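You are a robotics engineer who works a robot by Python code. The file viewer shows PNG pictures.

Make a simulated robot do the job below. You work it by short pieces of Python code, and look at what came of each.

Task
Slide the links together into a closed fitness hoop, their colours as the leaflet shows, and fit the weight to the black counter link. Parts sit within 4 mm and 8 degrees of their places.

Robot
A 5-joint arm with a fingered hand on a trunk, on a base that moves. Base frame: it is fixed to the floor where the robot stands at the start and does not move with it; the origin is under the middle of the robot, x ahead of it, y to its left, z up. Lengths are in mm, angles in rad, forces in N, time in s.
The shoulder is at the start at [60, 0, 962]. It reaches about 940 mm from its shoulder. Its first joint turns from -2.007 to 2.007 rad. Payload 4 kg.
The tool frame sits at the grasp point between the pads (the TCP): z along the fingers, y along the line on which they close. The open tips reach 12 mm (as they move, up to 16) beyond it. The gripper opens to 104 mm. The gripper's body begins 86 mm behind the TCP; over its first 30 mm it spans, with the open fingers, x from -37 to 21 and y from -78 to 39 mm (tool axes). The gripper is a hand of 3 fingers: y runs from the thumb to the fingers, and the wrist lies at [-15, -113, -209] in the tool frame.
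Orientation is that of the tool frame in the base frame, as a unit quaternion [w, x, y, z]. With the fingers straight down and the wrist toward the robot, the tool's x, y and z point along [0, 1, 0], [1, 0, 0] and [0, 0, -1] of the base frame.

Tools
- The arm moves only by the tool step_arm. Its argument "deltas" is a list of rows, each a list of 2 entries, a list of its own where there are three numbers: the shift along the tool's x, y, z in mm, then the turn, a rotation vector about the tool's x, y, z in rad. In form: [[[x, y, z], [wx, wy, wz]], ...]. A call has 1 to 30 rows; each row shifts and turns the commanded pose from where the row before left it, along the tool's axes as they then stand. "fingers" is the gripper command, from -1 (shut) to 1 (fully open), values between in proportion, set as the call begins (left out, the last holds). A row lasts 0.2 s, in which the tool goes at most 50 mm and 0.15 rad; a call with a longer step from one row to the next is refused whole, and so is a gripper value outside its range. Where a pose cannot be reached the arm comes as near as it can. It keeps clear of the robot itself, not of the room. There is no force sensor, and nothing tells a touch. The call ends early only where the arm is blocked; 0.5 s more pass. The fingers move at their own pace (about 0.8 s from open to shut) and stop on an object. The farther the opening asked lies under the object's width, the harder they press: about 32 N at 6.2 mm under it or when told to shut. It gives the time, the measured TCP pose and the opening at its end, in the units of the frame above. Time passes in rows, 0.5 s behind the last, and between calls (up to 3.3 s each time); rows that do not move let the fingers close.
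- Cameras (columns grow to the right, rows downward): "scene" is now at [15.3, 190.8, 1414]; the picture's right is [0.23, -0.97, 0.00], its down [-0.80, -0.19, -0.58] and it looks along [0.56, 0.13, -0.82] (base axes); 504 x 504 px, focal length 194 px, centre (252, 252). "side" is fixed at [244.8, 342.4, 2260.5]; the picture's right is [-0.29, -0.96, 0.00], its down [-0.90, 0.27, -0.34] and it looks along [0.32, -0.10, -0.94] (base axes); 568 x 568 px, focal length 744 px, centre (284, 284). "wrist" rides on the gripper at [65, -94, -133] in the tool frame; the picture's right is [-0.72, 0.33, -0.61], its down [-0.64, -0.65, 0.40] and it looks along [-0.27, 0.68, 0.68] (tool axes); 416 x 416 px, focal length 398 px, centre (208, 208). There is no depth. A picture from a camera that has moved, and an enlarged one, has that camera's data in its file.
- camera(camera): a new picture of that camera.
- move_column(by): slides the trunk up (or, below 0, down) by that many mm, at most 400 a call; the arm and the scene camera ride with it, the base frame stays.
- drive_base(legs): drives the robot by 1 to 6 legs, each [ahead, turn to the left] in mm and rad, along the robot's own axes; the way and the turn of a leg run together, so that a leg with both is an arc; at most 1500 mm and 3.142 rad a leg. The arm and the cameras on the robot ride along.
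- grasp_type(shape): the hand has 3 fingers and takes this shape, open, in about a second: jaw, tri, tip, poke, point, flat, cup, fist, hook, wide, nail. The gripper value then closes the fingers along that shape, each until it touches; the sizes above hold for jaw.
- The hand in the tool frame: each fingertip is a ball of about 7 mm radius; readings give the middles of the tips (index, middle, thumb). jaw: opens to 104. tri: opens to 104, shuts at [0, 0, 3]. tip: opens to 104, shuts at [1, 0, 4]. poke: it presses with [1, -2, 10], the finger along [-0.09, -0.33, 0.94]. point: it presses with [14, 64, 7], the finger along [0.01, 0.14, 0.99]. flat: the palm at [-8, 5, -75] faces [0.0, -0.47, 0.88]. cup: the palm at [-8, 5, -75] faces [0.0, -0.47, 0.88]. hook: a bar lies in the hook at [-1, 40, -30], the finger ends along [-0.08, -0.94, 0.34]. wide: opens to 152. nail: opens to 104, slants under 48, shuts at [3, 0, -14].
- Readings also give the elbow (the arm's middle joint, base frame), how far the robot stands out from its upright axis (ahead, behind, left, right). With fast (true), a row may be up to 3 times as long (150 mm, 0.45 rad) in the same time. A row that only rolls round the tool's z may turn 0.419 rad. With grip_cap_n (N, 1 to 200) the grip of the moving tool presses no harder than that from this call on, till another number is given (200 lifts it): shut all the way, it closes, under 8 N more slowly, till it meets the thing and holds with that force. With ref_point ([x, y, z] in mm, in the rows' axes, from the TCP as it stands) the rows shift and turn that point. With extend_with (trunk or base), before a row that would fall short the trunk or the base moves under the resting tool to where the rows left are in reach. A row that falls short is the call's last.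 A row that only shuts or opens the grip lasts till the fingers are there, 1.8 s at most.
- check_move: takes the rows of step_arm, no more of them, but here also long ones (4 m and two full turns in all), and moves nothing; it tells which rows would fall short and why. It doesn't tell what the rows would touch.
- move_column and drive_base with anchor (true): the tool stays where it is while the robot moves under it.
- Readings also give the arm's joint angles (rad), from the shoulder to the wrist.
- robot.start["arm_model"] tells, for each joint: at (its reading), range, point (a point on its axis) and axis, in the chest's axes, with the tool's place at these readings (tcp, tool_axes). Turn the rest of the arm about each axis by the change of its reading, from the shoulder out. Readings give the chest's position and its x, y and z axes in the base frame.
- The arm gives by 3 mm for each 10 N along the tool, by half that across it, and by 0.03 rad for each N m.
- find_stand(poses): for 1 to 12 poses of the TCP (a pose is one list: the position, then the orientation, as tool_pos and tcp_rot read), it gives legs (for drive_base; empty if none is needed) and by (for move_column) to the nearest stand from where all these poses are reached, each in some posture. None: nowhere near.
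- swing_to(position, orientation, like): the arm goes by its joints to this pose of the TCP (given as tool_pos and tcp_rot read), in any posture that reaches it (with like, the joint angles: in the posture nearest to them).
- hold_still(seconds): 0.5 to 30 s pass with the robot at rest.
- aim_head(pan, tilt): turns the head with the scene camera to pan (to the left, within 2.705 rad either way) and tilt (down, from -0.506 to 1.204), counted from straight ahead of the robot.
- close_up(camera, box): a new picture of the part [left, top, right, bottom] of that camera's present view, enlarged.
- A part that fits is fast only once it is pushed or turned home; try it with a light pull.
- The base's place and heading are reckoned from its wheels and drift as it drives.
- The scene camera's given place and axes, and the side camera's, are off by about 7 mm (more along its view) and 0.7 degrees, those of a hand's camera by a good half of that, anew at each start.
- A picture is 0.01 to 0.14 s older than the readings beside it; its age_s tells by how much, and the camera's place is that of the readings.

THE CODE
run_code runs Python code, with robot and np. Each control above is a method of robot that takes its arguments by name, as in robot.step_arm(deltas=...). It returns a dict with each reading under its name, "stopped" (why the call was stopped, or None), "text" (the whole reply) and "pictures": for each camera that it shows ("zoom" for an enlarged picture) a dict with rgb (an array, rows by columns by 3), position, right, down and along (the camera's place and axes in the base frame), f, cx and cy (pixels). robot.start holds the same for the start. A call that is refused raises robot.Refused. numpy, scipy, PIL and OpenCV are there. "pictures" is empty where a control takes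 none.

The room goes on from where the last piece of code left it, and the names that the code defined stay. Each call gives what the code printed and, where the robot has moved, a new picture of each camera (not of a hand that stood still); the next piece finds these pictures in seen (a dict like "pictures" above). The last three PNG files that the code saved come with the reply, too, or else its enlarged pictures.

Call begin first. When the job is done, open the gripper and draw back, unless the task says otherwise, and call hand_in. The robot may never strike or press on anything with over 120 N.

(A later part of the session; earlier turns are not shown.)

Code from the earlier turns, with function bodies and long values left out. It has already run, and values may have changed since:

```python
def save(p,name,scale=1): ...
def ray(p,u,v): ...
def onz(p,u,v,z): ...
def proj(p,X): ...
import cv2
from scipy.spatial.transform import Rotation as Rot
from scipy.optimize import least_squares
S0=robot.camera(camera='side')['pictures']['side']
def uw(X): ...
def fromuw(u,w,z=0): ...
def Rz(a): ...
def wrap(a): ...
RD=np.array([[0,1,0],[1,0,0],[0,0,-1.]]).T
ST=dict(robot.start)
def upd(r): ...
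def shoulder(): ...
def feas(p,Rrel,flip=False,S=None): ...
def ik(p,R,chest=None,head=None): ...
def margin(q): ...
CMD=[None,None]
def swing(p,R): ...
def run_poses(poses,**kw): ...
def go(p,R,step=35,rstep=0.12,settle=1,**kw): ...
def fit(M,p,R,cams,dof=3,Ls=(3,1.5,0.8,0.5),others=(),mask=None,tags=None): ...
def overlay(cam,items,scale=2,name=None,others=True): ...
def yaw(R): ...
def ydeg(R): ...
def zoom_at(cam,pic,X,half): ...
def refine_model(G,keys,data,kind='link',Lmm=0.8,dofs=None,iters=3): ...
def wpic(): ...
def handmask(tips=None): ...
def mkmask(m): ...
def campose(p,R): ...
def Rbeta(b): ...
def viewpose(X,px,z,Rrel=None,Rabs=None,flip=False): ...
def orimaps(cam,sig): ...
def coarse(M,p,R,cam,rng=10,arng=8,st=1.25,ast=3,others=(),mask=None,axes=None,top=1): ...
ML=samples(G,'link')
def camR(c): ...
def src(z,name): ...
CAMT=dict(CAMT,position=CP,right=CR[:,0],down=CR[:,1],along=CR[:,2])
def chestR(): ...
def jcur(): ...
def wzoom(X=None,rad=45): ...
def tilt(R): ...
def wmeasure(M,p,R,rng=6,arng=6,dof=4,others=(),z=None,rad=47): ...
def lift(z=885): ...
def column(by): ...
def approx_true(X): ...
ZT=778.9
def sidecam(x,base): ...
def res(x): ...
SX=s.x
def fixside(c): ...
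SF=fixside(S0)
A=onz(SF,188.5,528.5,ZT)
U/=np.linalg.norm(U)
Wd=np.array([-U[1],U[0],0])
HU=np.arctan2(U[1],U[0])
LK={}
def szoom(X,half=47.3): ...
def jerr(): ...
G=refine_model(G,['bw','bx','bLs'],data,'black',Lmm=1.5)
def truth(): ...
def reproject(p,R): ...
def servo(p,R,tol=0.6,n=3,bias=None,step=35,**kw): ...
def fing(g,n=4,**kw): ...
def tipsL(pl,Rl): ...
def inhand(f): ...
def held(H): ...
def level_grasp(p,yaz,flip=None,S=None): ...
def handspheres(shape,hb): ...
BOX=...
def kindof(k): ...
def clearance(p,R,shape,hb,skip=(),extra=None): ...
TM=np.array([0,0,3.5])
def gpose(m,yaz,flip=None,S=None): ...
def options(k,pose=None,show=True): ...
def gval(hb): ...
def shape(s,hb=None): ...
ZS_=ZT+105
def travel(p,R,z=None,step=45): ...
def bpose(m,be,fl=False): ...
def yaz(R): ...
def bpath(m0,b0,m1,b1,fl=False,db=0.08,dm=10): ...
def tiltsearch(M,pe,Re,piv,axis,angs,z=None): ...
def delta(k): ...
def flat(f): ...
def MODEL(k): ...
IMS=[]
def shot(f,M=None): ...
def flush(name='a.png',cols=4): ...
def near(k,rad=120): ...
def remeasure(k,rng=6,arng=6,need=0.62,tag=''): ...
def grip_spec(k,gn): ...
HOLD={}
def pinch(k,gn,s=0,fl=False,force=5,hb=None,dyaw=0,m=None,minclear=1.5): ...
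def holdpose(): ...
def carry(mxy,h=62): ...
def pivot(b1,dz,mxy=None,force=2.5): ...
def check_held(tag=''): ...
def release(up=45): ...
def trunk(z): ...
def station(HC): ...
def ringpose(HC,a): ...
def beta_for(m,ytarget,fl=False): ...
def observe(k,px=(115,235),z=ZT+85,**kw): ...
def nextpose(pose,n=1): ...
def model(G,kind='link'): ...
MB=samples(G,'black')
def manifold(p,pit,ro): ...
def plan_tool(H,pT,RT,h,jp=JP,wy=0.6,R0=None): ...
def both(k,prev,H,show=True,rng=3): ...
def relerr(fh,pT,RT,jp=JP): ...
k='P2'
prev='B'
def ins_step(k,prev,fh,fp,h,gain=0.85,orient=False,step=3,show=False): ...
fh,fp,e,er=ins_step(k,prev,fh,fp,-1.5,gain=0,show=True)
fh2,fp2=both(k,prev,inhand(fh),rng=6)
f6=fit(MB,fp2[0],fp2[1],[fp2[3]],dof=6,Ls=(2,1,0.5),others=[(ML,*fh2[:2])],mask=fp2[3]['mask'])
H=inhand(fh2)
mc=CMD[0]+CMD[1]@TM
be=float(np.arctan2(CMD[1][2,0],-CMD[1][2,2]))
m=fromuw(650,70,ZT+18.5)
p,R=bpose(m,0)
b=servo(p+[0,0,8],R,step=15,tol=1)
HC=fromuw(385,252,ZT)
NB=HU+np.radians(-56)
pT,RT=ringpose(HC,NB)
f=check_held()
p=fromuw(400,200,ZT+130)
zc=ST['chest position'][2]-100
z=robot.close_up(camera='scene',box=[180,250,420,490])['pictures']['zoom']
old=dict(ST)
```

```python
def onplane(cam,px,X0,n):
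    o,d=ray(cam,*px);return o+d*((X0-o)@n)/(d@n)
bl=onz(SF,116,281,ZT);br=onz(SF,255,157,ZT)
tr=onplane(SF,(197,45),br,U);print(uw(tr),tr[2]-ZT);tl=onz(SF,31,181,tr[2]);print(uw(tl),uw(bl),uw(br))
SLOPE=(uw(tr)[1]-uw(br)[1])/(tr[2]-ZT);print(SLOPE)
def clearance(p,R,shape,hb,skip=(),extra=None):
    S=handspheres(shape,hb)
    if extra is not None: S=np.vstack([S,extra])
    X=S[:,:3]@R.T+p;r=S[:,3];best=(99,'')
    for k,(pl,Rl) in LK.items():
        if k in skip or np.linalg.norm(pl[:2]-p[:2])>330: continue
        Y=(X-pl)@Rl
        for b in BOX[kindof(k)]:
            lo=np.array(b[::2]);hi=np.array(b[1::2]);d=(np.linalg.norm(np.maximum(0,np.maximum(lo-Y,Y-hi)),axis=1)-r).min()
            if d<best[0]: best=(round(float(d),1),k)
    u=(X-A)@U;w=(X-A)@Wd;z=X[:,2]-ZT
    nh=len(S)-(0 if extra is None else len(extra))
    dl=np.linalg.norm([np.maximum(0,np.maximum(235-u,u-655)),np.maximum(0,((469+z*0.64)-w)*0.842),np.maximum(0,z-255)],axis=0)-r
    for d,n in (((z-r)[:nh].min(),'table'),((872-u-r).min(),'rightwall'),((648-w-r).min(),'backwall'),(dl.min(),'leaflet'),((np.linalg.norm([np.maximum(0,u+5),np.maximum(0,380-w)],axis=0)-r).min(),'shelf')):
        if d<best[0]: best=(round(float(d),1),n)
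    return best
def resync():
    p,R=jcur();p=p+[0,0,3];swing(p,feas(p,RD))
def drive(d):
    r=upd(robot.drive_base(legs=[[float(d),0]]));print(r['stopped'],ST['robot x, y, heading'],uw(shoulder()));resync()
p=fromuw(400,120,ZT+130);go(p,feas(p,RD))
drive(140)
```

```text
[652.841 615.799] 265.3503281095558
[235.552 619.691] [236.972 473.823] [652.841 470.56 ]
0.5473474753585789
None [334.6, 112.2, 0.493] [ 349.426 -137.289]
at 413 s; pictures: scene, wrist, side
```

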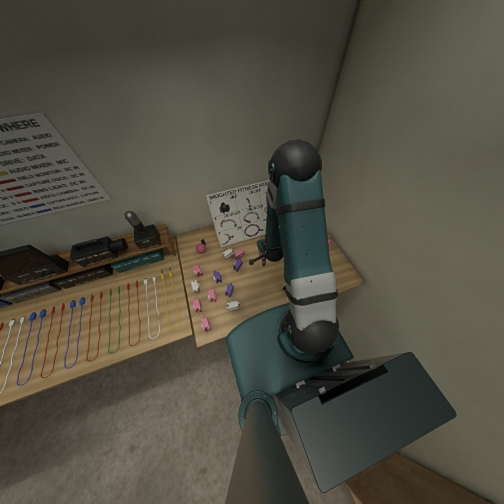

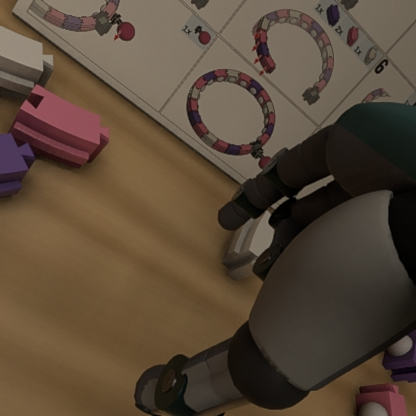

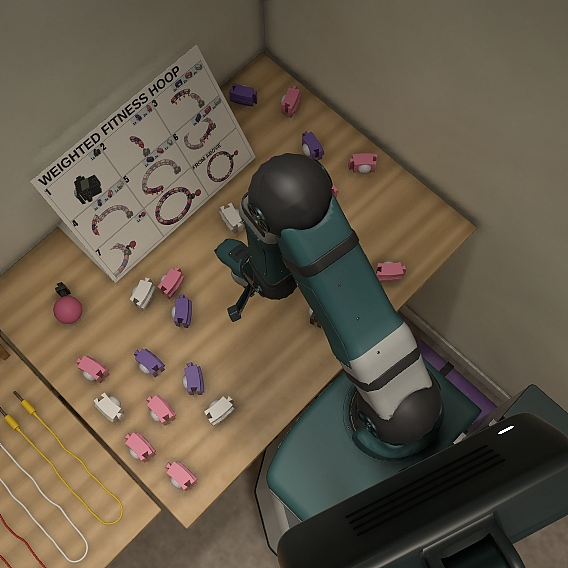

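```python
def static_clear(X,r):
    u=(X-A)@U;w=(X-A)@Wd;z=X[:,2]-ZT
    dl=np.linalg.norm([np.maximum(0,np.maximum(235-u,u-655)),np.maximum(0,((470+z*0.55)-w)*0.876),np.maximum(0,z-270)],axis=0)-r
    return min((round(float(d),1),n) for d,n in (((872-u-r).min(),'rightwall'),((648-w-r).min(),'backwall'),(dl.min(),'leaflet'),((np.linalg.norm([np.maximum(0,u+5),np.maximum(0,380-w)],axis=0)-r).min(),'shelf')))
def clearance(p,R,shape,hb,skip=(),extra=None):
    S=handspheres(shape,hb)
    if extra is not None: S=np.vstack([S,extra])
    X=S[:,:3]@R.T+p;r=S[:,3];best=static_clear(X,r)
    for k,(pl,Rl) in LK.items():
        if k in skip or np.linalg.norm(pl[:2]-p[:2])>330: continue
        Y=(X-pl)@Rl
        for b in BOX[kindof(k)]:
            lo=np.array(b[::2]);hi=np.array(b[1::2]);d=(np.linalg.norm(np.maximum(0,np.maximum(lo-Y,Y-hi)),axis=1)-r).min()
            if d<best[0]: best=(round(float(d),1),k)
    nh=len(S)-(0 if extra is None else len(extra))
    return min(best,(round(float((X[:nh,2]-ZT-r[:nh]).min()),1),'table'))
_run_poses=run_poses
def run_poses(poses,**kw):
    t=np.array(ST['fingertips']);S=handspheres(ST['shape'],(t[0,1]-t[2,1])/2)
    for p,R in poses:
        c=static_clear(S[:,:3]@R.T+p,S[:,3])
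        if c[0]<2.5: raise RuntimeError('path too near: %s at %s'%(c,uw(p)))
    return _run_poses(poses,**kw)
SIDE_T=[np.eye(3),np.zeros(3)]
def fixside(c):
    c=sidecam(SX,c);Rr,t=SIDE_T
    c.update(position=Rr@c['position']+t,right=Rr@c['right'],down=Rr@c['down'],along=Rr@c['along'],name='side');c.pop('flt',None);return c
def register(keys,**kw):
    global A,U,Wd,HU,SF,HC,NB
    old={k:LK[k] for k in keys};new={}
    for k in keys: observe(k,rng=10,**kw);new[k]=LK[k];LK[k]=old[k]
    c=np.mean([old[k][0] for k in keys],0)
    def res(x): return np.concatenate([np.r_[(Rz(x[2])@(old[k][0]-c)+c-new[k][0])[:2]+x[:2],150*wrap(yaw(old[k][1])+x[2]-yaw(new[k][1]))] for k in keys])
    s=least_squares(res,np.zeros(3));Rr=Rz(s.x[2]);t=c-Rr@c+[s.x[0],s.x[1],0];print('drift',s.x[:2],np.degrees(s.x[2]),s.fun.round(1))
    for k in LK: LK[k]=(Rr@LK[k][0]+t,Rr@LK[k][1])
    LK.update(new);A=Rr@A+t;U=Rr@U;Wd=Rr@Wd;HU+=s.x[2];HC=Rr@HC+t;NB+=s.x[2];SIDE_T[:]=[Rr@SIDE_T[0],Rr@SIDE_T[1]+t];SF=fixside(S0)
register(['V1','W1','P4'])
go(fromuw(720,330,ZT+110),feas(fromuw(720,330,ZT+110),RD));trunk(1120)
for k in ('V5','P6'):
    pl,Rl=LK[k]
    for gn in (('side',) if k=='V5' else ('end',)):
        m,a,hb,_=grip_spec(k,gn)
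        for dy in (0,-5,-10,-14,5):
            p,R,be,_=gpose(pl+Rl@m,yaw(Rl)+a+np.radians(dy),False);print(k,dy,round(np.degrees(be)),margin(ik(p,R)).round(2) if ik(p,R) is not None else None,[clearance(p+[0,0,dz],R,'tip',hb,skip=(k,)) for dz in (0,40,80)],ik(p+[0,0,85],R))
flush()
```

```text
observe V1 moved [-1.4  0.7] -0.2 {'inl': 0.89, 'n': 432, 'mad': 0.098, 's': 0.89}
  observe W1 moved [-0.5 -1.5] 0.5 {'inl': 0.64, 'n': 366, 'mad': 0.135, 's': 0.82}
  observe P4 moved [1.5 2.1] 0.6 {'inl': 0.63, 'n': 378, 'mad': 0.174, 's': 0.82}
drift [1.761 0.239] 0.18562376199229727 [ 0.1 -1.3  1.   0.1  0.5 -0.9 -0.2  0.8 -1.2]
V5 0 27 0.43 [(-3.4, 'leaflet'), (15.9, 'leaflet'), (27.7, 'backwall')] [0.53  1.312 0.    0.661 0.    0.386 0.712]
V5 -5 34 0.61 [(2.9, 'leaflet'), (22.1, 'leaflet'), (30.2, 'backwall')] [0.532 1.261 0.    0.802 0.    0.236 0.836]
V5 -10 41 0.75 [(11.6, 'leaflet'), (30.8, 'leaflet'), (32.9, 'backwall')] [0.534 1.226 0.    0.931 0.    0.057 0.971]
V5 -14 49 0.84 [(13.2, 'table'), (35.1, 'backwall'), (35.1, 'backwall')] [ 0.535  1.214  0.     1.027  0.    -0.123  1.093]
V5 5 22 None [(-7.7, 'leaflet'), (11.6, 'leaflet'), (25.2, 'backwall')] [0.527 1.384 0.    0.49  0.    0.529 0.596]
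P6 0 24 0.88 [(7.1, 'rightwall'), (7.1, 'rightwall'), (7.1, 'rightwall')] [0.655 1.119 0.    0.997 0.    0.274 0.632]
P6 -5 29 0.96 [(5.5, 'rightwall'), (5.5, 'rightwall'), (5.5, 'rightwall')] [0.658 1.095 0.    1.078 0.    0.168 0.75 ]
P6 -10 36 1.04 [(4.8, 'rightwall'), (4.8, 'rightwall'), (4.8, 'rightwall')] [0.66  1.075 0.    1.165 0.    0.034 0.876]
P6 -14 42 1.1 [(4.9, 'rightwall'), (4.9, 'rightwall'), (4.9, 'rightwall')] [ 0.662  1.067  0.     1.238  0.    -0.102  0.986]
P6 5 19 0.81 [(9.4, 'rightwall'), (9.4, 'rightwall'), (9.4, 'rightwall')] [0.652 1.145 0.    0.922 0.    0.36  0.519]
at 423 s; pictures: scene, wrist, side, a.png
```

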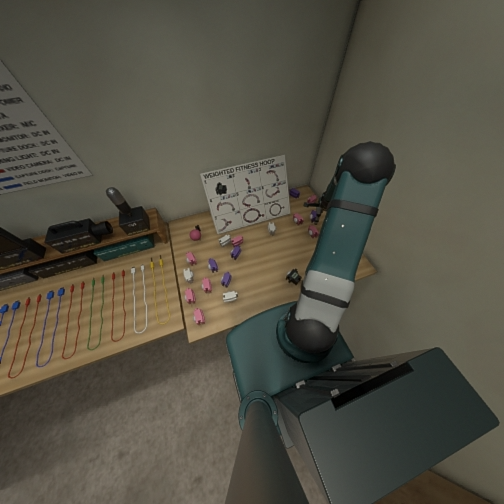

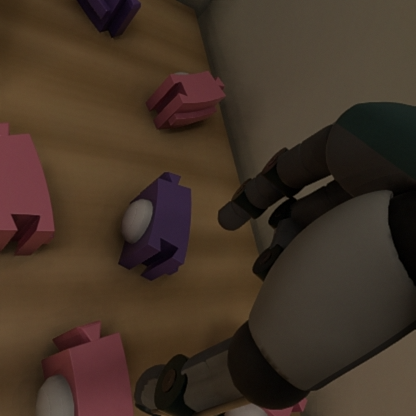

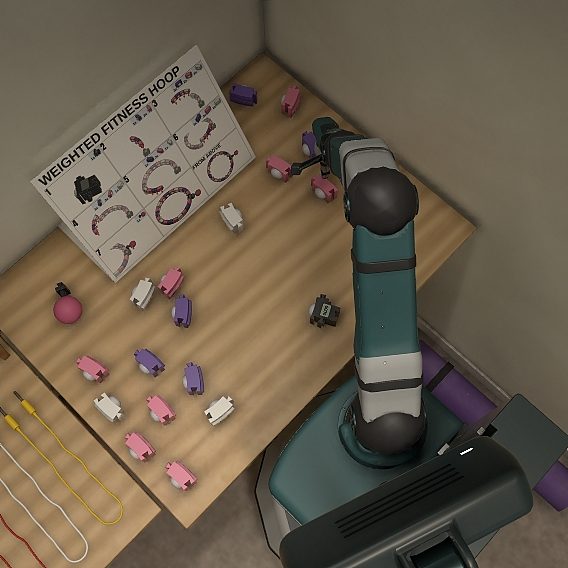

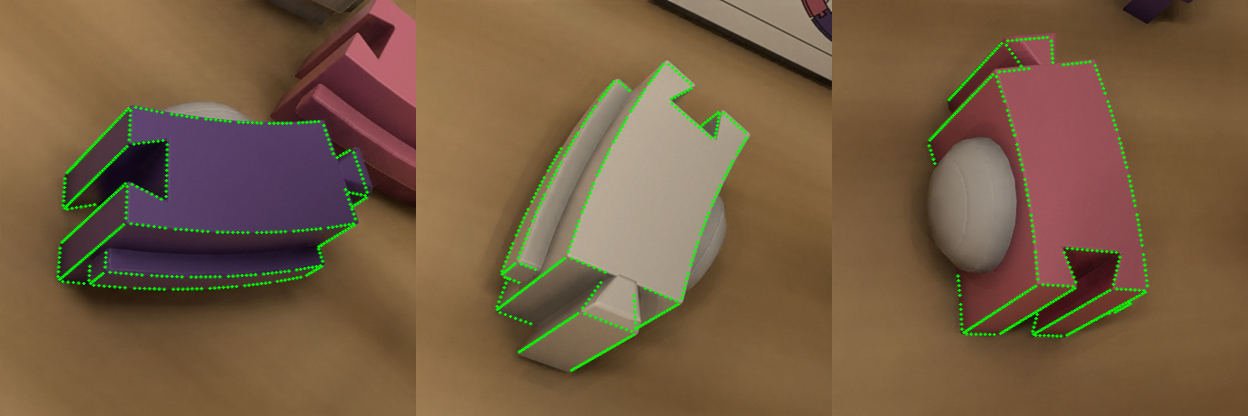

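```python
def flat(f): return (np.r_[f[0][:2],np.clip(f[0][2],ZT-2.5,ZT+2.5)],Rz(yaw(f[1])))
def remeasure(k,rng=6,arng=6,need=0.62,tag=''):
    pl,Rl=LK[k];f=wmeasure(MODEL(k),pl,Rl,dof=4,rng=rng,arng=arng,others=near(k),rad=55 if k=='B' else 47)
    if f[2]['n']<170 or abs(f[0][2]-ZT)>3: f=wmeasure(MODEL(k),pl,Rl,dof=3,rng=rng,arng=arng,others=near(k),z=f[3])
    shot(f,MODEL(k))
    print(' ',tag,k,'moved',(Rl.T@(f[0]-pl))[:2].round(1),round(np.degrees(wrap(yaw(f[1])-yaw(Rl))),1),'z',round(f[0][2]-ZT,1),f[2])
    if f[2]['inl']<need or f[2]['n']<60: raise RuntimeError('poor fit of '+k)
    LK[k]=flat(f);return f
def carry(mxy,h=60,via=()):
    z0=LK[HOLD['k']][0][2];m=np.r_[mxy[:2],z0+HOLD['z']];p,R=bpose(m,HOLD['be'],HOLD['fl'])
    go(CMD[0]+[0,0,12],CMD[1],step=6,settle=0);go(CMD[0]+[0,0,h-12],CMD[1],step=20,settle=0)
    for v in list(via)+[m]:
        pa=CMD[0]+CMD[1]@TM;run_poses(bpath(pa,HOLD['be'],np.r_[v[:2],m[2]+h],HOLD['be'],HOLD['fl'],dm=30))
    b=servo(p+[0,0,8],R,step=20,tol=1);HOLD['b']=servo(p+[0,0,-0.6],R,bias=b,step=4,n=1,tol=1);LK[HOLD['k']]=holdpose()
p,R=bpose(fromuw(755,430,ZT+110),0.6);go(p,R)
pinch('V5','side',dyaw=np.radians(-9),force=7);flush()
```

```text
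pinch side V5 moved [-0.3  3.3] 0.3 z 0.0 {'inl': 1.0, 'n': 105, 'mad': 0.047, 's': 0.35}
  held V5 side beta 39 width 37.0 37.1 clear (9.6, 'leaflet')
at 436 s; pictures: scene, wrist, side, a.png
```

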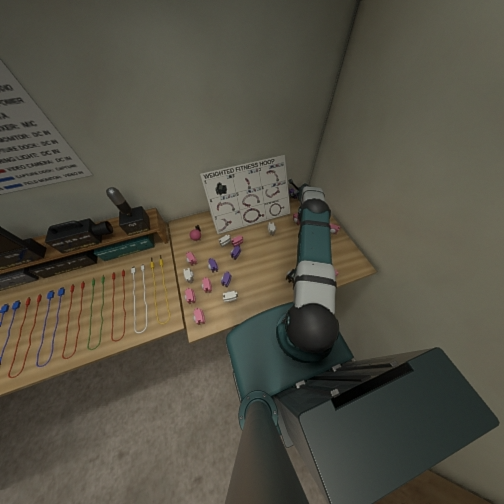

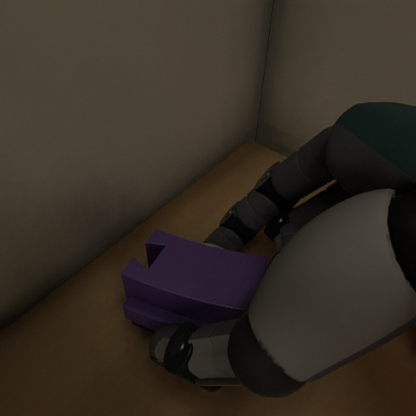

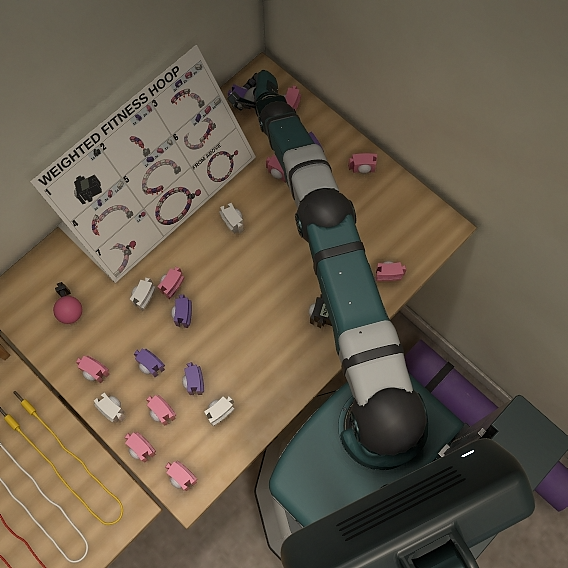

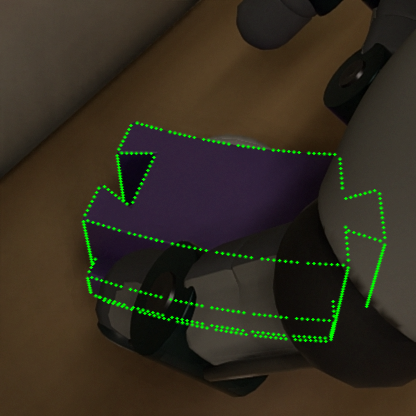

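```python
carry(fromuw(690,185),via=[fromuw(735,420)]);f=check_held('parked');LK['V5']=flat(f);release()
lift(ZS_);p,R=bpose(fromuw(760,400,ZT+105),0.4);go(p,R)
pinch('P6','end',force=6,hb=41)
carry(fromuw(770,110),via=[fromuw(765,400)]);f=check_held('parked');LK['P6']=flat(f);release();flush()
```

```text
parked in hand [-1.6 -0.1  1.8] -6.6 tilt [0.1 0.2] {'inl': 0.96, 'n': 161, 'mad': 0.027, 's': 0.48} 35.0
  pinch end P6 moved [3.6 2.7] -0.4 z 0.0 {'inl': 0.69, 'n': 119, 'mad': 0.183, 's': 0.43}
  held P6 end beta 24 width 52.9 53.1 clear (7.8, 'rightwall')
  parked in hand [-0.8 -2.   5. ] -0.4 tilt [-2.2  2. ] {'inl': 0.88, 'n': 105, 'mad': 0.039, 's': 0.4} 52.5
at 472 s; pictures: scene, wrist, side, a.png
```

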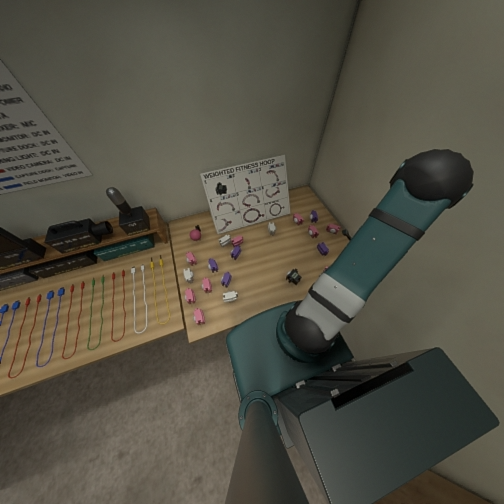

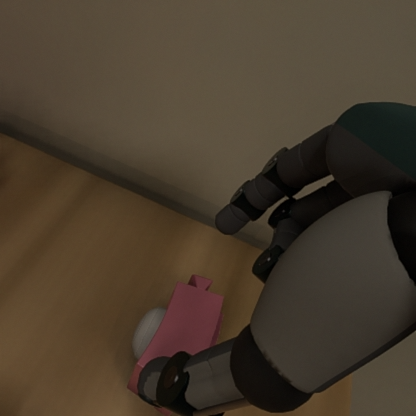

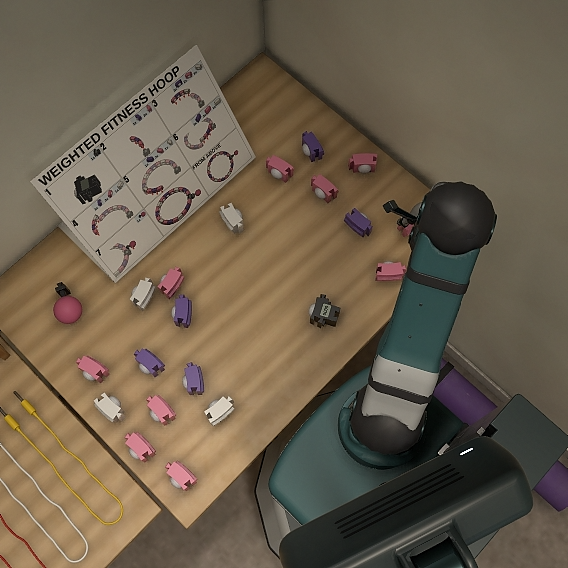

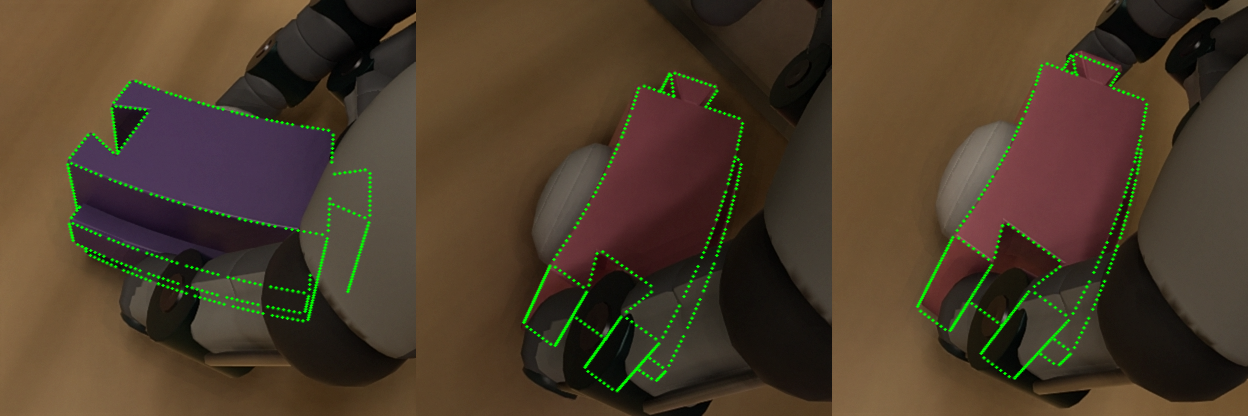

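```python
lift(ZS_);p=fromuw(560,260,ZT+130);go(p,feas(p,RD));trunk(1250);p=fromuw(420,250,ZT+130);go(p,feas(p,RD))
drive(-105)
register(['V1','P8','P4','W1'])
observe('V5');observe('P6');observe('B')
for i in range(20):
    pose=ringpose(HC,NB+i*np.radians(18));d=pose[0]-shoulder()
    print(i,uw(pose[0]).round(),round(np.degrees(wrap(yaw(pose[1])+np.pi-np.arctan2(d[1],d[0])))),[o for o in options('B',pose) if not o[2]])
print({k:round(delta(k)) for k in LK});flush()
```

```text
None [242.9, 65.2, 0.484] [ 345.298 -243.963]
  observe V1 moved [ 0.5 -2. ] 0.2 z 1.5 {'inl': 0.95, 'n': 433, 'mad': 0.049, 's': 0.84}
  observe P8 moved [-3.2 -0.7] -0.2 z 1.3 {'inl': 0.95, 'n': 366, 'mad': 0.071, 's': 0.83}
  observe P4 moved [-3.7 -3.6] -0.3 z 0.5 {'inl': 0.94, 'n': 382, 'mad': 0.069, 's': 0.87}
  observe W1 moved [1.3 2.4] -0.3 z 1.0 {'inl': 0.91, 'n': 367, 'mad': 0.058, 's': 0.77}
drift [-2.932  1.2  ] -0.25977305006867524 [-0.4  1.3 -1.1  0.  -0.4 -0.1  0.9 -0.9  0.2 -0.5 -0.   0. ]
  observe V5 moved [-1.2 -5.9] -0.4 z 1.0 {'inl': 0.94, 'n': 409, 'mad': 0.045, 's': 0.88}
  observe P6 moved [-1.1  3.7] 0.5 z 1.2 {'inl': 0.95, 'n': 401, 'mad': 0.059, 's': 0.87}
  observe B moved [1.8 0.1] 0.6 z 1.7 {'inl': 0.78, 'n': 456, 'mad': 0.059, 's': 0.92}
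0 [478. 115.] 54 [('end', 0, False, 27, 0.25, (18.1, 'table'))]
1 [516. 150.] 75 [('end', 0, False, 9, 0.39, (18.0, 'table'))]
2 [541. 195.] 94 [('end', 0, False, -3, 0.55, (18.0, 'table'))]
3 [551. 246.] 110 [('end', 0, False, -16, 0.7, (18.0, 'table'))]
4 [544. 298.] 126 [('end', 0, False, -30, 0.8, (6.8, 'W1'))]
5 [522. 345.] 140 [('end', 0, False, -54, 0.87, (-7.5, 'W1')), ('side', 1, False, 34, 0.9, (11.1, 'table'))]
6 [487. 383.] 154 [('side', 1, False, 19, 1.08, (-8.5, 'W1'))]
7 [442. 408.] 168 [('side', 1, False, 8, 1.21, (11.0, 'table'))]
8 [391. 418.] -178 [('side', 1, False, -2, 1.25, (11.0, 'table'))]
9 [339. 411.] -165 [('side', 1, False, -12, 1.2, (-3.1, 'P1'))]
10 [292. 389.] -151 [('side', 1, False, -24, 1.06, (-8.5, 'W2'))]
11 [254. 354.] -137 [('end', 1, False, 45, 0.83, (-8.5, 'P1')), ('side', 1, False, -41, 0.87, (-9.3, 'V1'))]
12 [229. 309.] -122 [('end', 1, False, 24, 0.74, (4.0, 'V1'))]
13 [219. 258.] -107 [('end', 1, False, 11, 0.63, (-8.5, 'V3'))]
14 [226. 206.] -90 [('end', 1, False, -2, 0.49, (8.3, 'V3'))]
15 [248. 159.] -70 [('end', 1, False, -16, 0.34, (-5.6, 'V3'))]
16 [283. 121.] -48 [('end', 1, False, -38, 0.21, (11.0, 'W3')), ('side', 0, False, 43, 0.27, (11.1, 'table'))]
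17 [328.  96.] -24 [('side', 0, False, 15, 0.18, (11.0, 'table'))]
18 [379.  86.] 3 [('side', 0, False, -4, 0.17, (11.0, 'table'))]
19 [431.  93.] 29 [('side', 0, False, -23, 0.19, (11.0, 'table'))]
{'P1': 10, 'P2': 1, 'P3': 125, 'P4': 123, 'P5': 176, 'P6': 48, 'P7': 77, 'P8': 59, 'P9': 53, 'P10': 50, 'V1': 36, 'V2': 75, 'V3': 36, 'V4': 103, 'V5': -52, 'W1': -90, 'W2': 11, 'W3': -30, 'W4': -118, 'B': 48, 'WT': -35}
at 499 s; pictures: scene, wrist, side, a.png
```

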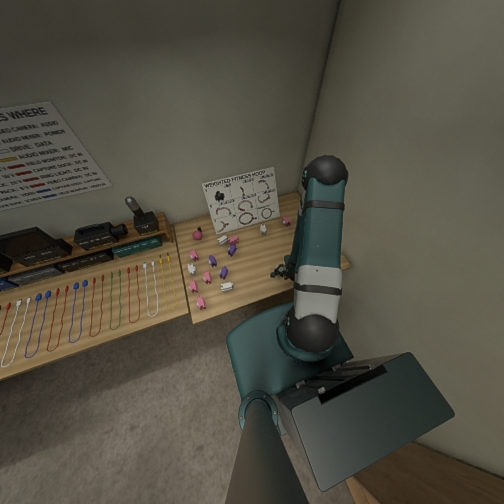

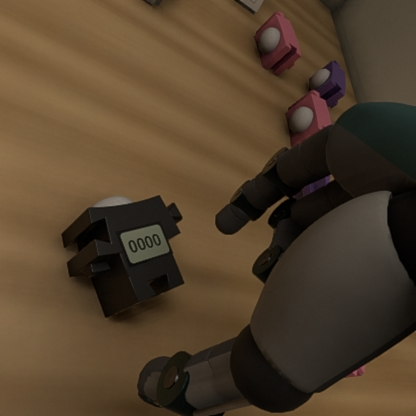

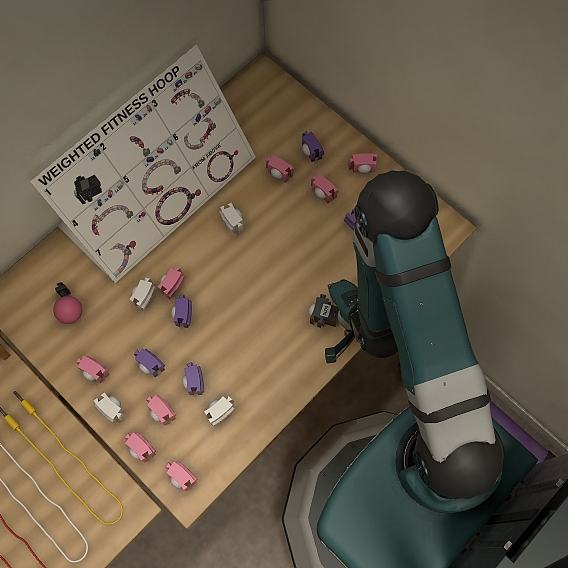

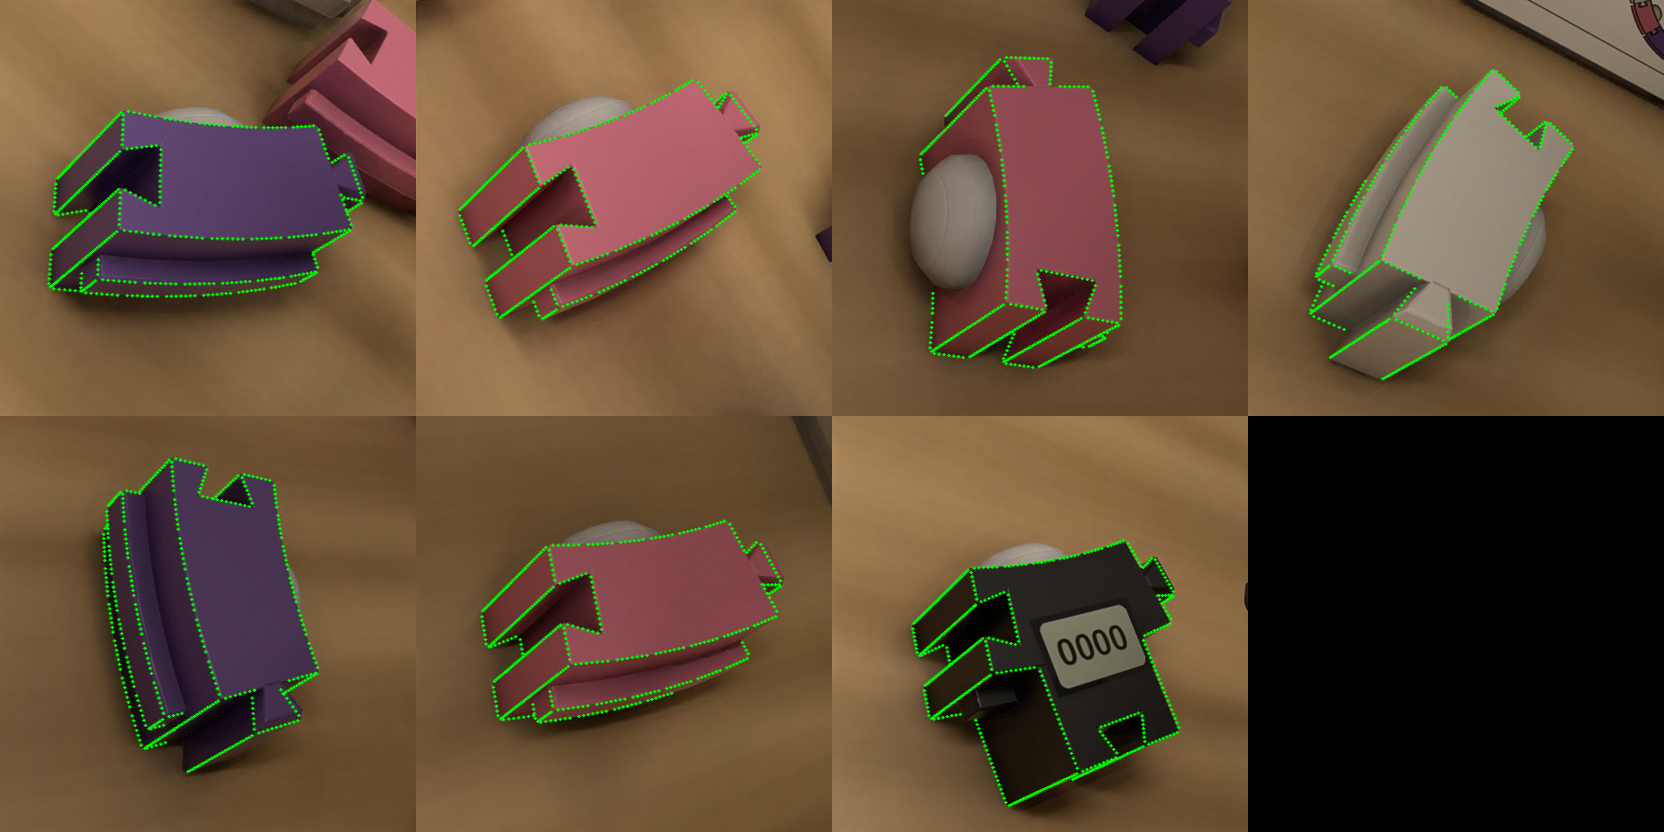

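```python
dz=1.2;ZT+=dz;A[2]=ZT;HC[2]=ZT;SIDE_T[1]=SIDE_T[1]+[0,0,dz];SF=fixside(S0);ZS_=ZT+105
for k in LK: LK[k]=(np.r_[LK[k][0][:2],ZT],LK[k][1])
trunk(1290)
def thumbmask():
    q=proj(CAMT,np.array(ST['fingertips'],float));m=np.zeros((416,416),np.uint8)
    cv2.fillPoly(m,[np.array([(416,185),(370,187),(338,200),(300,228),(270,262),(251,297),(245,320),(225,338),(222,385),(240,416),(416,416)])],1)
    cv2.line(m,tuple(int(x) for x in q[2]),(260,362),1,56);cv2.line(m,tuple(int(x) for x in q[2]+[14,2]),tuple(int(x) for x in q[2]+[50,6]),1,66)
    return m>0
def fit_held(k,pe,Re,rng=4,arng=3,others=(),tilts=(0,)):
    M=MODEL(k);z=wzoom(pe+Re@[0,0,21],50 if k=='B' else 42);z['mask']=mkmask(thumbmask());pj,Rj=z['tool'];piv=pj+Rj@TM;best=None
    for a in tilts:
        Rr=Rot.from_rotvec(Rj[:,1]*np.radians(a)).as_matrix()
        c=coarse(M,piv+Rr@(pe-piv),Rr@Re,z,rng=rng,arng=arng,st=0.8,ast=1.5,mask=z['mask'],others=others,axes=[z['right'],z['down']])
        if best is None or c[0]>best[0]: best=c
    f=fit(M,best[1],best[2],[z],dof=6,Ls=(1.5,0.8,0.45),mask=z['mask'],others=others);return f+(z,)
def check_held(tag='',tilts=(0,),show=True):
    k=HOLD['k'];pe,Re=holdpose();f=fit_held(k,pe,Re,rng=5,arng=6,tilts=tilts)
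    if f[2]['inl']<0.7: f=fit_held(k,pe,Re,rng=6,arng=6,tilts=(0,-7,7,-14,14,-21,21))
    if show: shot(f,MODEL(k))
    print(' ',tag,'in hand',(Re.T@(f[0]-pe)).round(1),round(np.degrees(wrap(yaw(f[1])-yaw(Re))),1),'tilt',tilt(f[1]).round(1),f[2],ST['grip_width'])
    if f[2]['inl']<0.7: raise RuntimeError('poor fit in hand')
    if abs(tilt(f[1])).max()<4:
        pj,Rj=f[3]['tool'];pl,Rl=flat(f);LK[k]=(pl,Rl);HOLD['rel']=(Rz(-yaz(Rj))@(pl-(pj+Rj@TM)*[1,1,0]),wrap(yaw(Rl)-yaz(Rj)));HOLD['z']=(pj+Rj@TM)[2]-pl[2]
    return f
def beta_at(pT,RT):
    ya=yaw(RT)-HOLD['rel'][1];m=pT-Rz(ya)@(HOLD['rel'][0]*[1,1,0])+[0,0,HOLD['z']];return gpose(m,ya,False)[2],m
pinch('B','end',force=4);f=check_held();b1,m=beta_at(*ringpose(HC,NB));pivot(b1,1,mxy=m);f=check_held();release();observe('B')
print(uw(LK['B'][0]+LK['B'][1]@[-G['Rm'],0,0]),ydeg(LK['B'][1]))
HC=LK['B'][0]+LK['B'][1]@[-G['Rm'],0,0];HC[2]=ZT;NB=yaw(LK['B'][1]);CHAIN=['B']
pinch('P7','end',force=6,m=[-3.3,4,33]);carry(HC);f=check_held();print(np.degrees([HOLD['be'],beta_at(*nextpose(LK['B']))[0]]));flush()
```

```text
pinch end B moved [1.3 3.6] -0.1 z 0.0 {'inl': 0.89, 'n': 100, 'mad': 0.064, 's': 0.34}
  held B end beta 34 width 54.9 55.2 clear (22.1, 'table')
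   in hand [ 0.6 -0.6  2.2] 0.4 tilt [-0.5 -0.9] {'inl': 0.9, 'n': 137, 'mad': 0.042} 55.2
   in hand [-0.1  0.   0.3] -0.3 tilt [-0.5 -0.5] {'inl': 0.85, 'n': 137, 'mad': 0.037} 56.8
  observe B moved [-0.2 -1.3] -0.2 z 2.3 {'inl': 0.83, 'n': 432, 'mad': 0.075, 's': 0.88}
[384.696 252.132] -56.35
  pinch end P7 moved [ 2.3 -0.7] 0.3 z 2.4 {'inl': 0.91, 'n': 190, 'mad': 0.074, 's': 0.48}
  held P7 end beta 8 width 47.5 47.5 clear (16.2, 'W4')
Traceback (most recent call last):
  File "code51", line 31, in <module>
    pinch('P7','end',force=6,m=[-3.3,4,33]);carry(HC);f=check_held();print(np.degrees([HOLD['be'],beta_at(*nextpose(LK['B']))[0]]));flush()
    ~~~~~^^^^^^^^^^^^^^^^^^^^^^^^^^^^^^^^^^
  File "code37", line 32, in pinch
    assert wr[0]<wd<wr[1],'bad width'
           ^^^^^^^^^^^^^^
AssertionError: bad width
at 529 s; pictures: scene, wrist, side, 627_zoom.png, 633_zoom.png, 641_zoom.png
```

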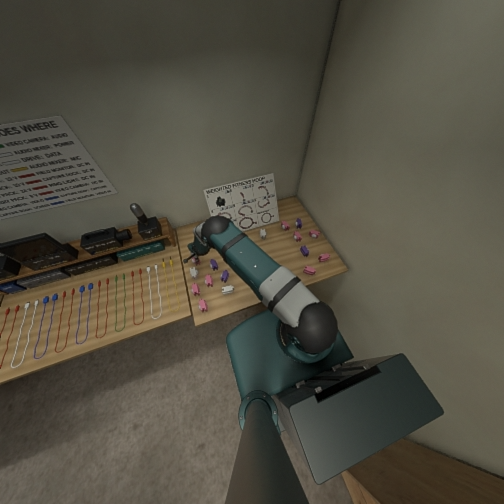

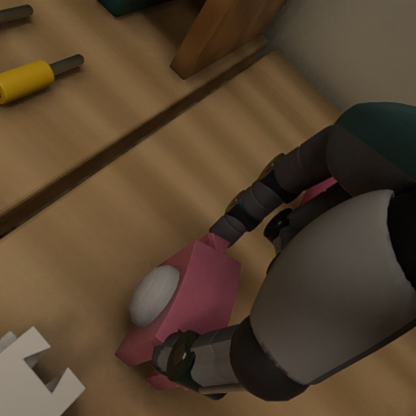

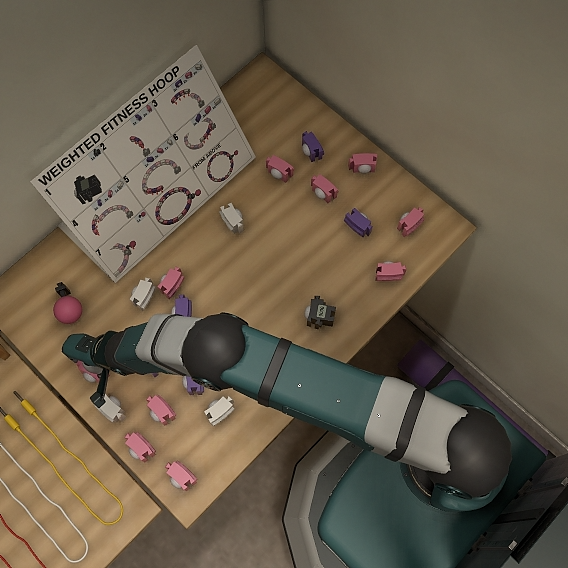

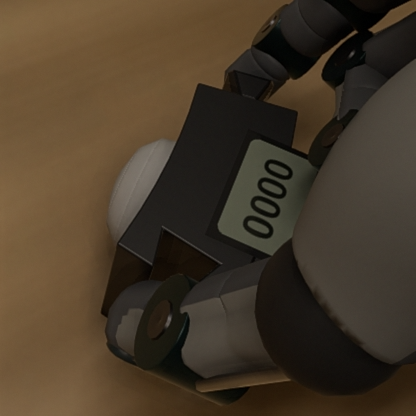

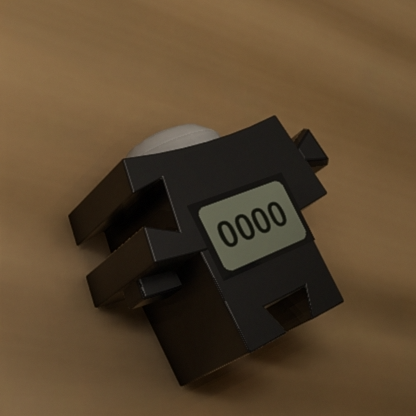

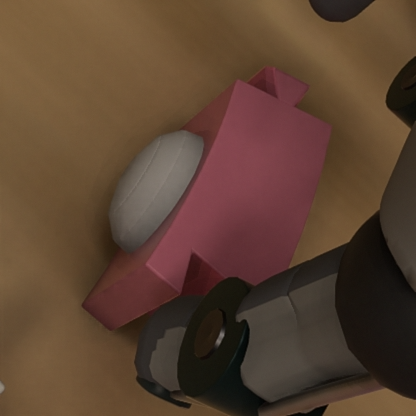

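```python
IMS.clear()
f=fit_held('P7',*LK['P7'],rng=6,arng=6);print(f[0]-LK['P7'][0],tilt(f[1]),f[2]);print(tipsL(*f[:2]));shot(f)
print(jcur()[0],ST['tool_pos'],CMD[0],ST['chest position'],ST['trunk travel left (down, up)'])
z=wzoom(f[0]+f[1]@[0,-25,33],22);IMS.append(z['rgb']);z=wzoom(f[0]+f[1]@[0,32,33],22);IMS.append(z['rgb'])
flush()
```

```text
[-4.004  0.42   0.852] [0.944 4.415] {'inl': 0.85, 'n': 228, 'mad': 0.05}
[[ -0.417  38.725  32.061]
 [ 11.95    4.868  94.725]
 [ -3.893 -23.167  33.457]]
[696.967 618.21  819.789] [698.2, 619.5, 818.9] [697.109 618.823 817.   ] [242.4, 62.2, 1290.8] [-803.0, 187.0]
at 529 s; pictures: a.png
```

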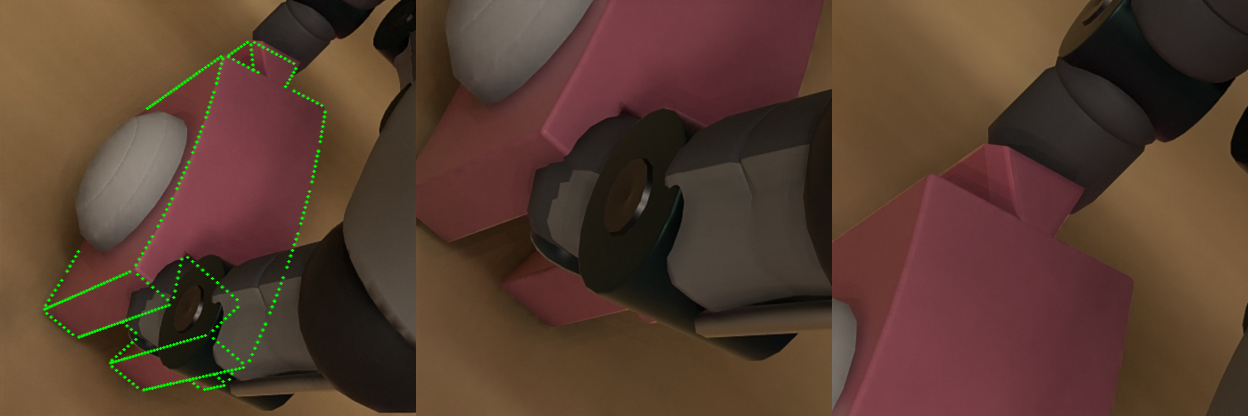

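```python
fing(-1,n=5,grip_cap_n=1);f=fit_held('P7',f[0],f[1],rng=6,arng=6);print(tilt(f[1]),f[2],tipsL(*f[:2]));shot(f)
for hb in (35,39,42):
    fing(gval(hb),n=5,grip_cap_n=200 if hb>35 else 1);f=fit_held('P7',f[0],f[1],rng=7,arng=6);print(f[0]-LK['P7'][0],tilt(f[1]),f[2]);print(tipsL(*f[:2]));shot(f)
flush()
```

```text
[0.759 5.041] {'inl': 0.87, 'n': 231, 'mad': 0.051} [[ -0.304  40.086  32.279]
 [  9.871   4.376  85.831]
 [ -3.645 -23.519  33.587]]
[-10.286  -1.499   0.636] [1.01  5.707] {'inl': 0.85, 'n': 239, 'mad': 0.054}
[[  5.005  47.668  32.684]
 [ 12.062   7.898  85.602]
 [ -3.573 -23.315  33.076]]
[-15.432  -4.126   1.058] [0.301 7.357] {'inl': 0.84, 'n': 241, 'mad': 0.051}
[[  6.909  55.718  32.866]
 [ 11.56   12.087  82.753]
 [ -2.938 -23.167  32.181]]
[-16.664  -5.644   0.956] [1.282 5.752] {'inl': 0.87, 'n': 226, 'mad': 0.061}
[[ 10.578  61.792  31.494]
 [ 14.371  15.122  82.057]
 [ -3.429 -23.152  33.115]]
at 536 s; pictures: scene, wrist, side, a.png
```

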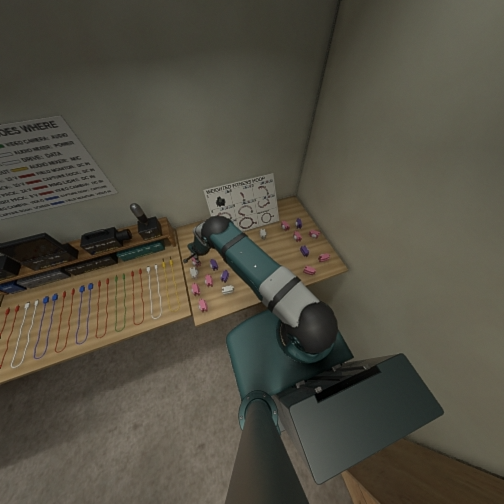

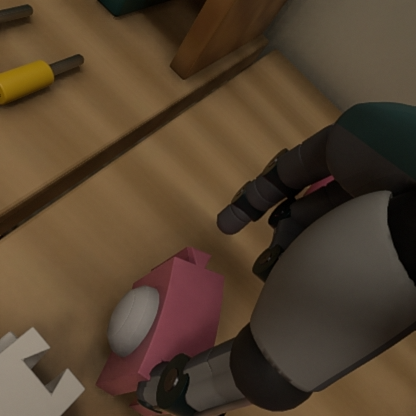

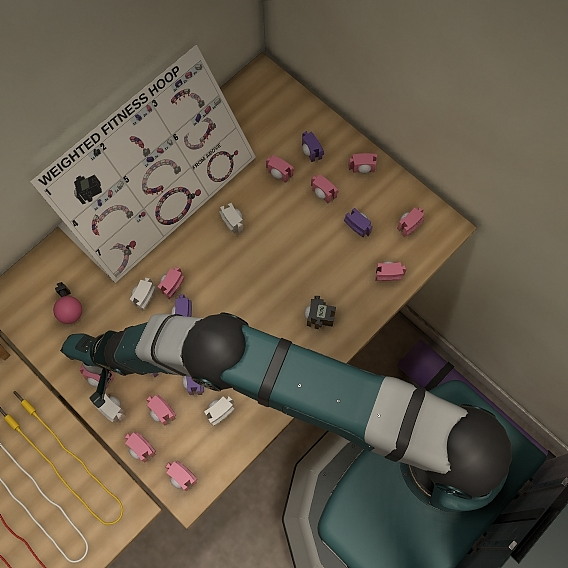

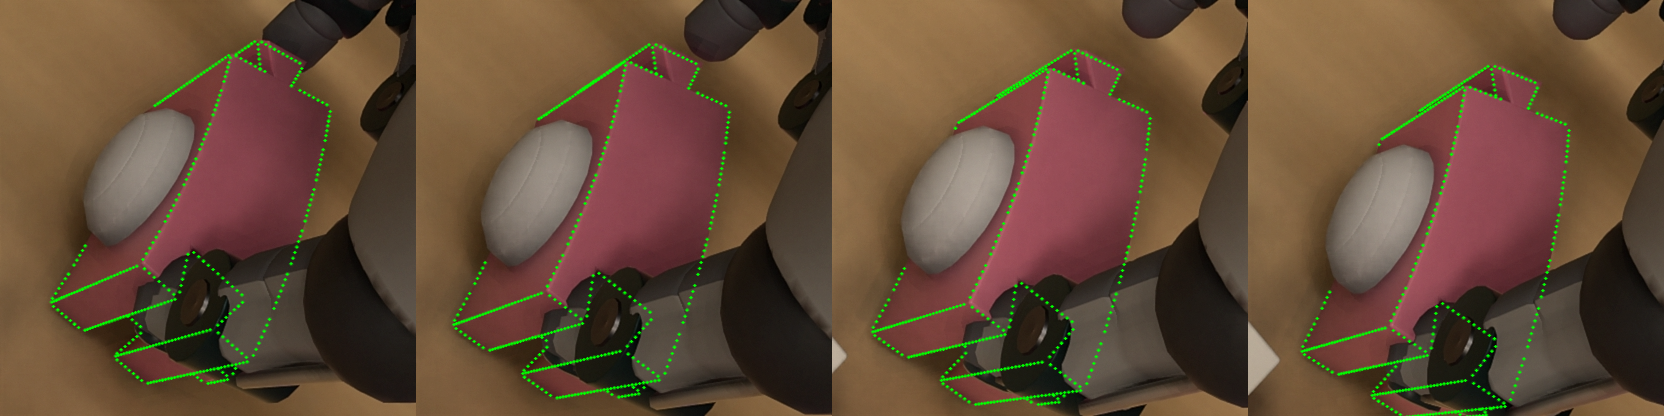

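```python
H=inhand(f);go(CMD[0]+[0,0,10],CMD[1],step=3,settle=2)
f=fit_held('P7',*held(H),rng=6,arng=6);print(f[0][2]-ZT,tilt(f[1]),f[2]);print(tipsL(*f[:2]));shot(f)
if f[0][2]-ZT>8:
    H=inhand(f);go(CMD[0]+[0,0,50],CMD[1],step=12,settle=0)
    mc=CMD[0]+CMD[1]@TM;be=float(np.arctan2(CMD[1][2,0],-CMD[1][2,2]))
    m=fromuw(385,250,mc[2]);run_poses(bpath(mc,be,m,be-np.radians(5),dm=20));go(CMD[0]+[0,0,-45],CMD[1],step=12)
    f=fit_held('P7',*held(H),rng=6,arng=6);print(f[0][2]-ZT,tilt(f[1]),f[2]);print(tipsL(*f[:2]));shot(f)
flush()
```

```text
12.565409885204645 [0.838 8.664] {'inl': 0.87, 'n': 260, 'mad': 0.059}
[[  3.842  62.189  32.059]
 [ 10.327  16.271  83.035]
 [ -2.468 -21.891  33.604]]
17.55584376242848 [1.498 4.87 ] {'inl': 0.9, 'n': 241, 'mad': 0.046}
[[  1.683  61.785  30.151]
 [  8.369  17.208  82.279]
 [ -3.473 -23.884  32.934]]
at 545 s; pictures: scene, wrist, side, a.png
```

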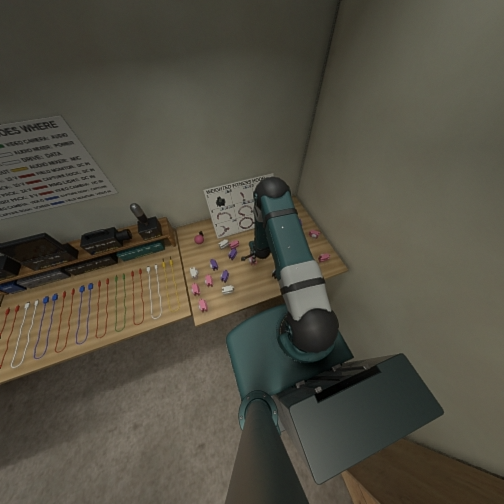

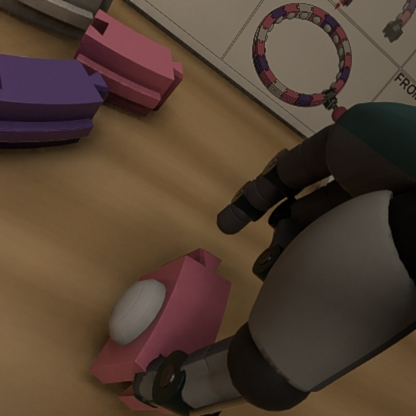

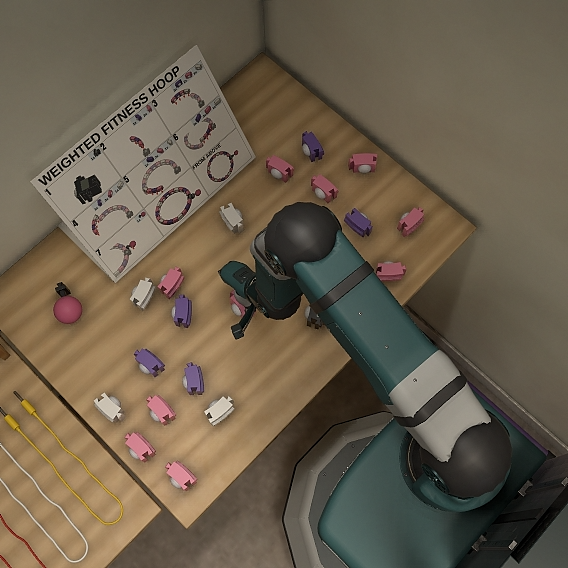

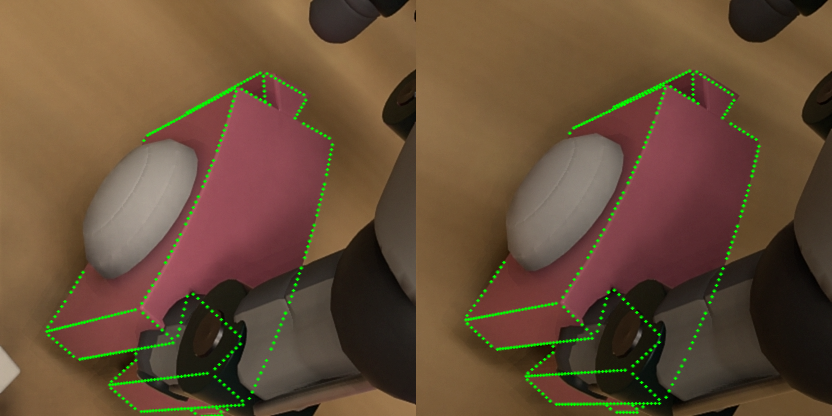

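```python
def pitchmove(ptool,dp,dpit,n):
    q=ik(*CMD);pit=q[1]+q[3]+q[5];ro=q[6];X0=CMD[0]+CMD[1]@ptool;ps=[];R=CMD[1]
    for s in np.linspace(0,1,n+1)[1:]:
        for i in range(4): p=X0+dp*s-R@ptool;R=manifold(p,pit+dpit*s,ro)
        assert margin(ik(p,R))>0.02;ps.append((p,R))
    run_poses(ps+ps[-1:])
def track(f,axis_tilts=(0,)):
    pe,Re=held(inhand(f));M=ML;z=wzoom(pe+Re@[0,0,21],48);z['mask']=mkmask(thumbmask());pj,Rj=z['tool'];piv=pj+Rj@np.array(ST['fingertips'][2]);best=None
    for a in axis_tilts:
      for bb in (-5,0,5):
        Rr=Rot.from_rotvec(Rj[:,0]*np.radians(a)+Rj[:,1]*np.radians(bb)).as_matrix()
        c=coarse(M,piv+Rr@(pe-piv),Rr@Re,z,rng=4,arng=6,st=1,ast=3,mask=z['mask'],axes=[z['right'],z['down']])
        if best is None or c[0]>best[0]: best=c
    f=fit(M,best[1],best[2],[z],dof=6,Ls=(1.5,0.8,0.45),mask=z['mask'])+(z,);shot(f)
    print('z',round(f[0][2]-ZT,1),'tilt',tilt(f[1]).round(1),f[2],'z err',round(jcur()[0][2]-CMD[0][2],1),'tips',tipsL(*f[:2])[[0,2]].round(1).tolist());return f
go(CMD[0]+[0,0,-17],CMD[1],step=3);f=track(f)
fw=CMD[1][:,1]*[1,1,0];th=np.array([0,-42,3.])
for i in range(2):
    pitchmove(th,fw*14+[0,0,-1],-np.radians(7),7);f=track(f,(-8,-4,0,4,8))
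flush()
```

```text
z 3.5 tilt [1.2 2.6] {'inl': 0.84, 'n': 253, 'mad': 0.039} z err 3.9 tips [[2.8, 61.9, 29.8], [-2.9, -23.2, 33.3]]
z 2.8 tilt [ 1.5 -0.6] {'inl': 0.9, 'n': 225, 'mad': 0.069} z err 4.2 tips [[2.7, 61.2, 39.4], [-3.2, -21.8, 33.7]]
z 1.3 tilt [ 0.5 -0.4] {'inl': 0.85, 'n': 208, 'mad': 0.067} z err 3.3 tips [[9.3, 59.0, 50.1], [-2.3, -23.4, 32.6]]
at 550 s; pictures: scene, wrist, side, a.png
```

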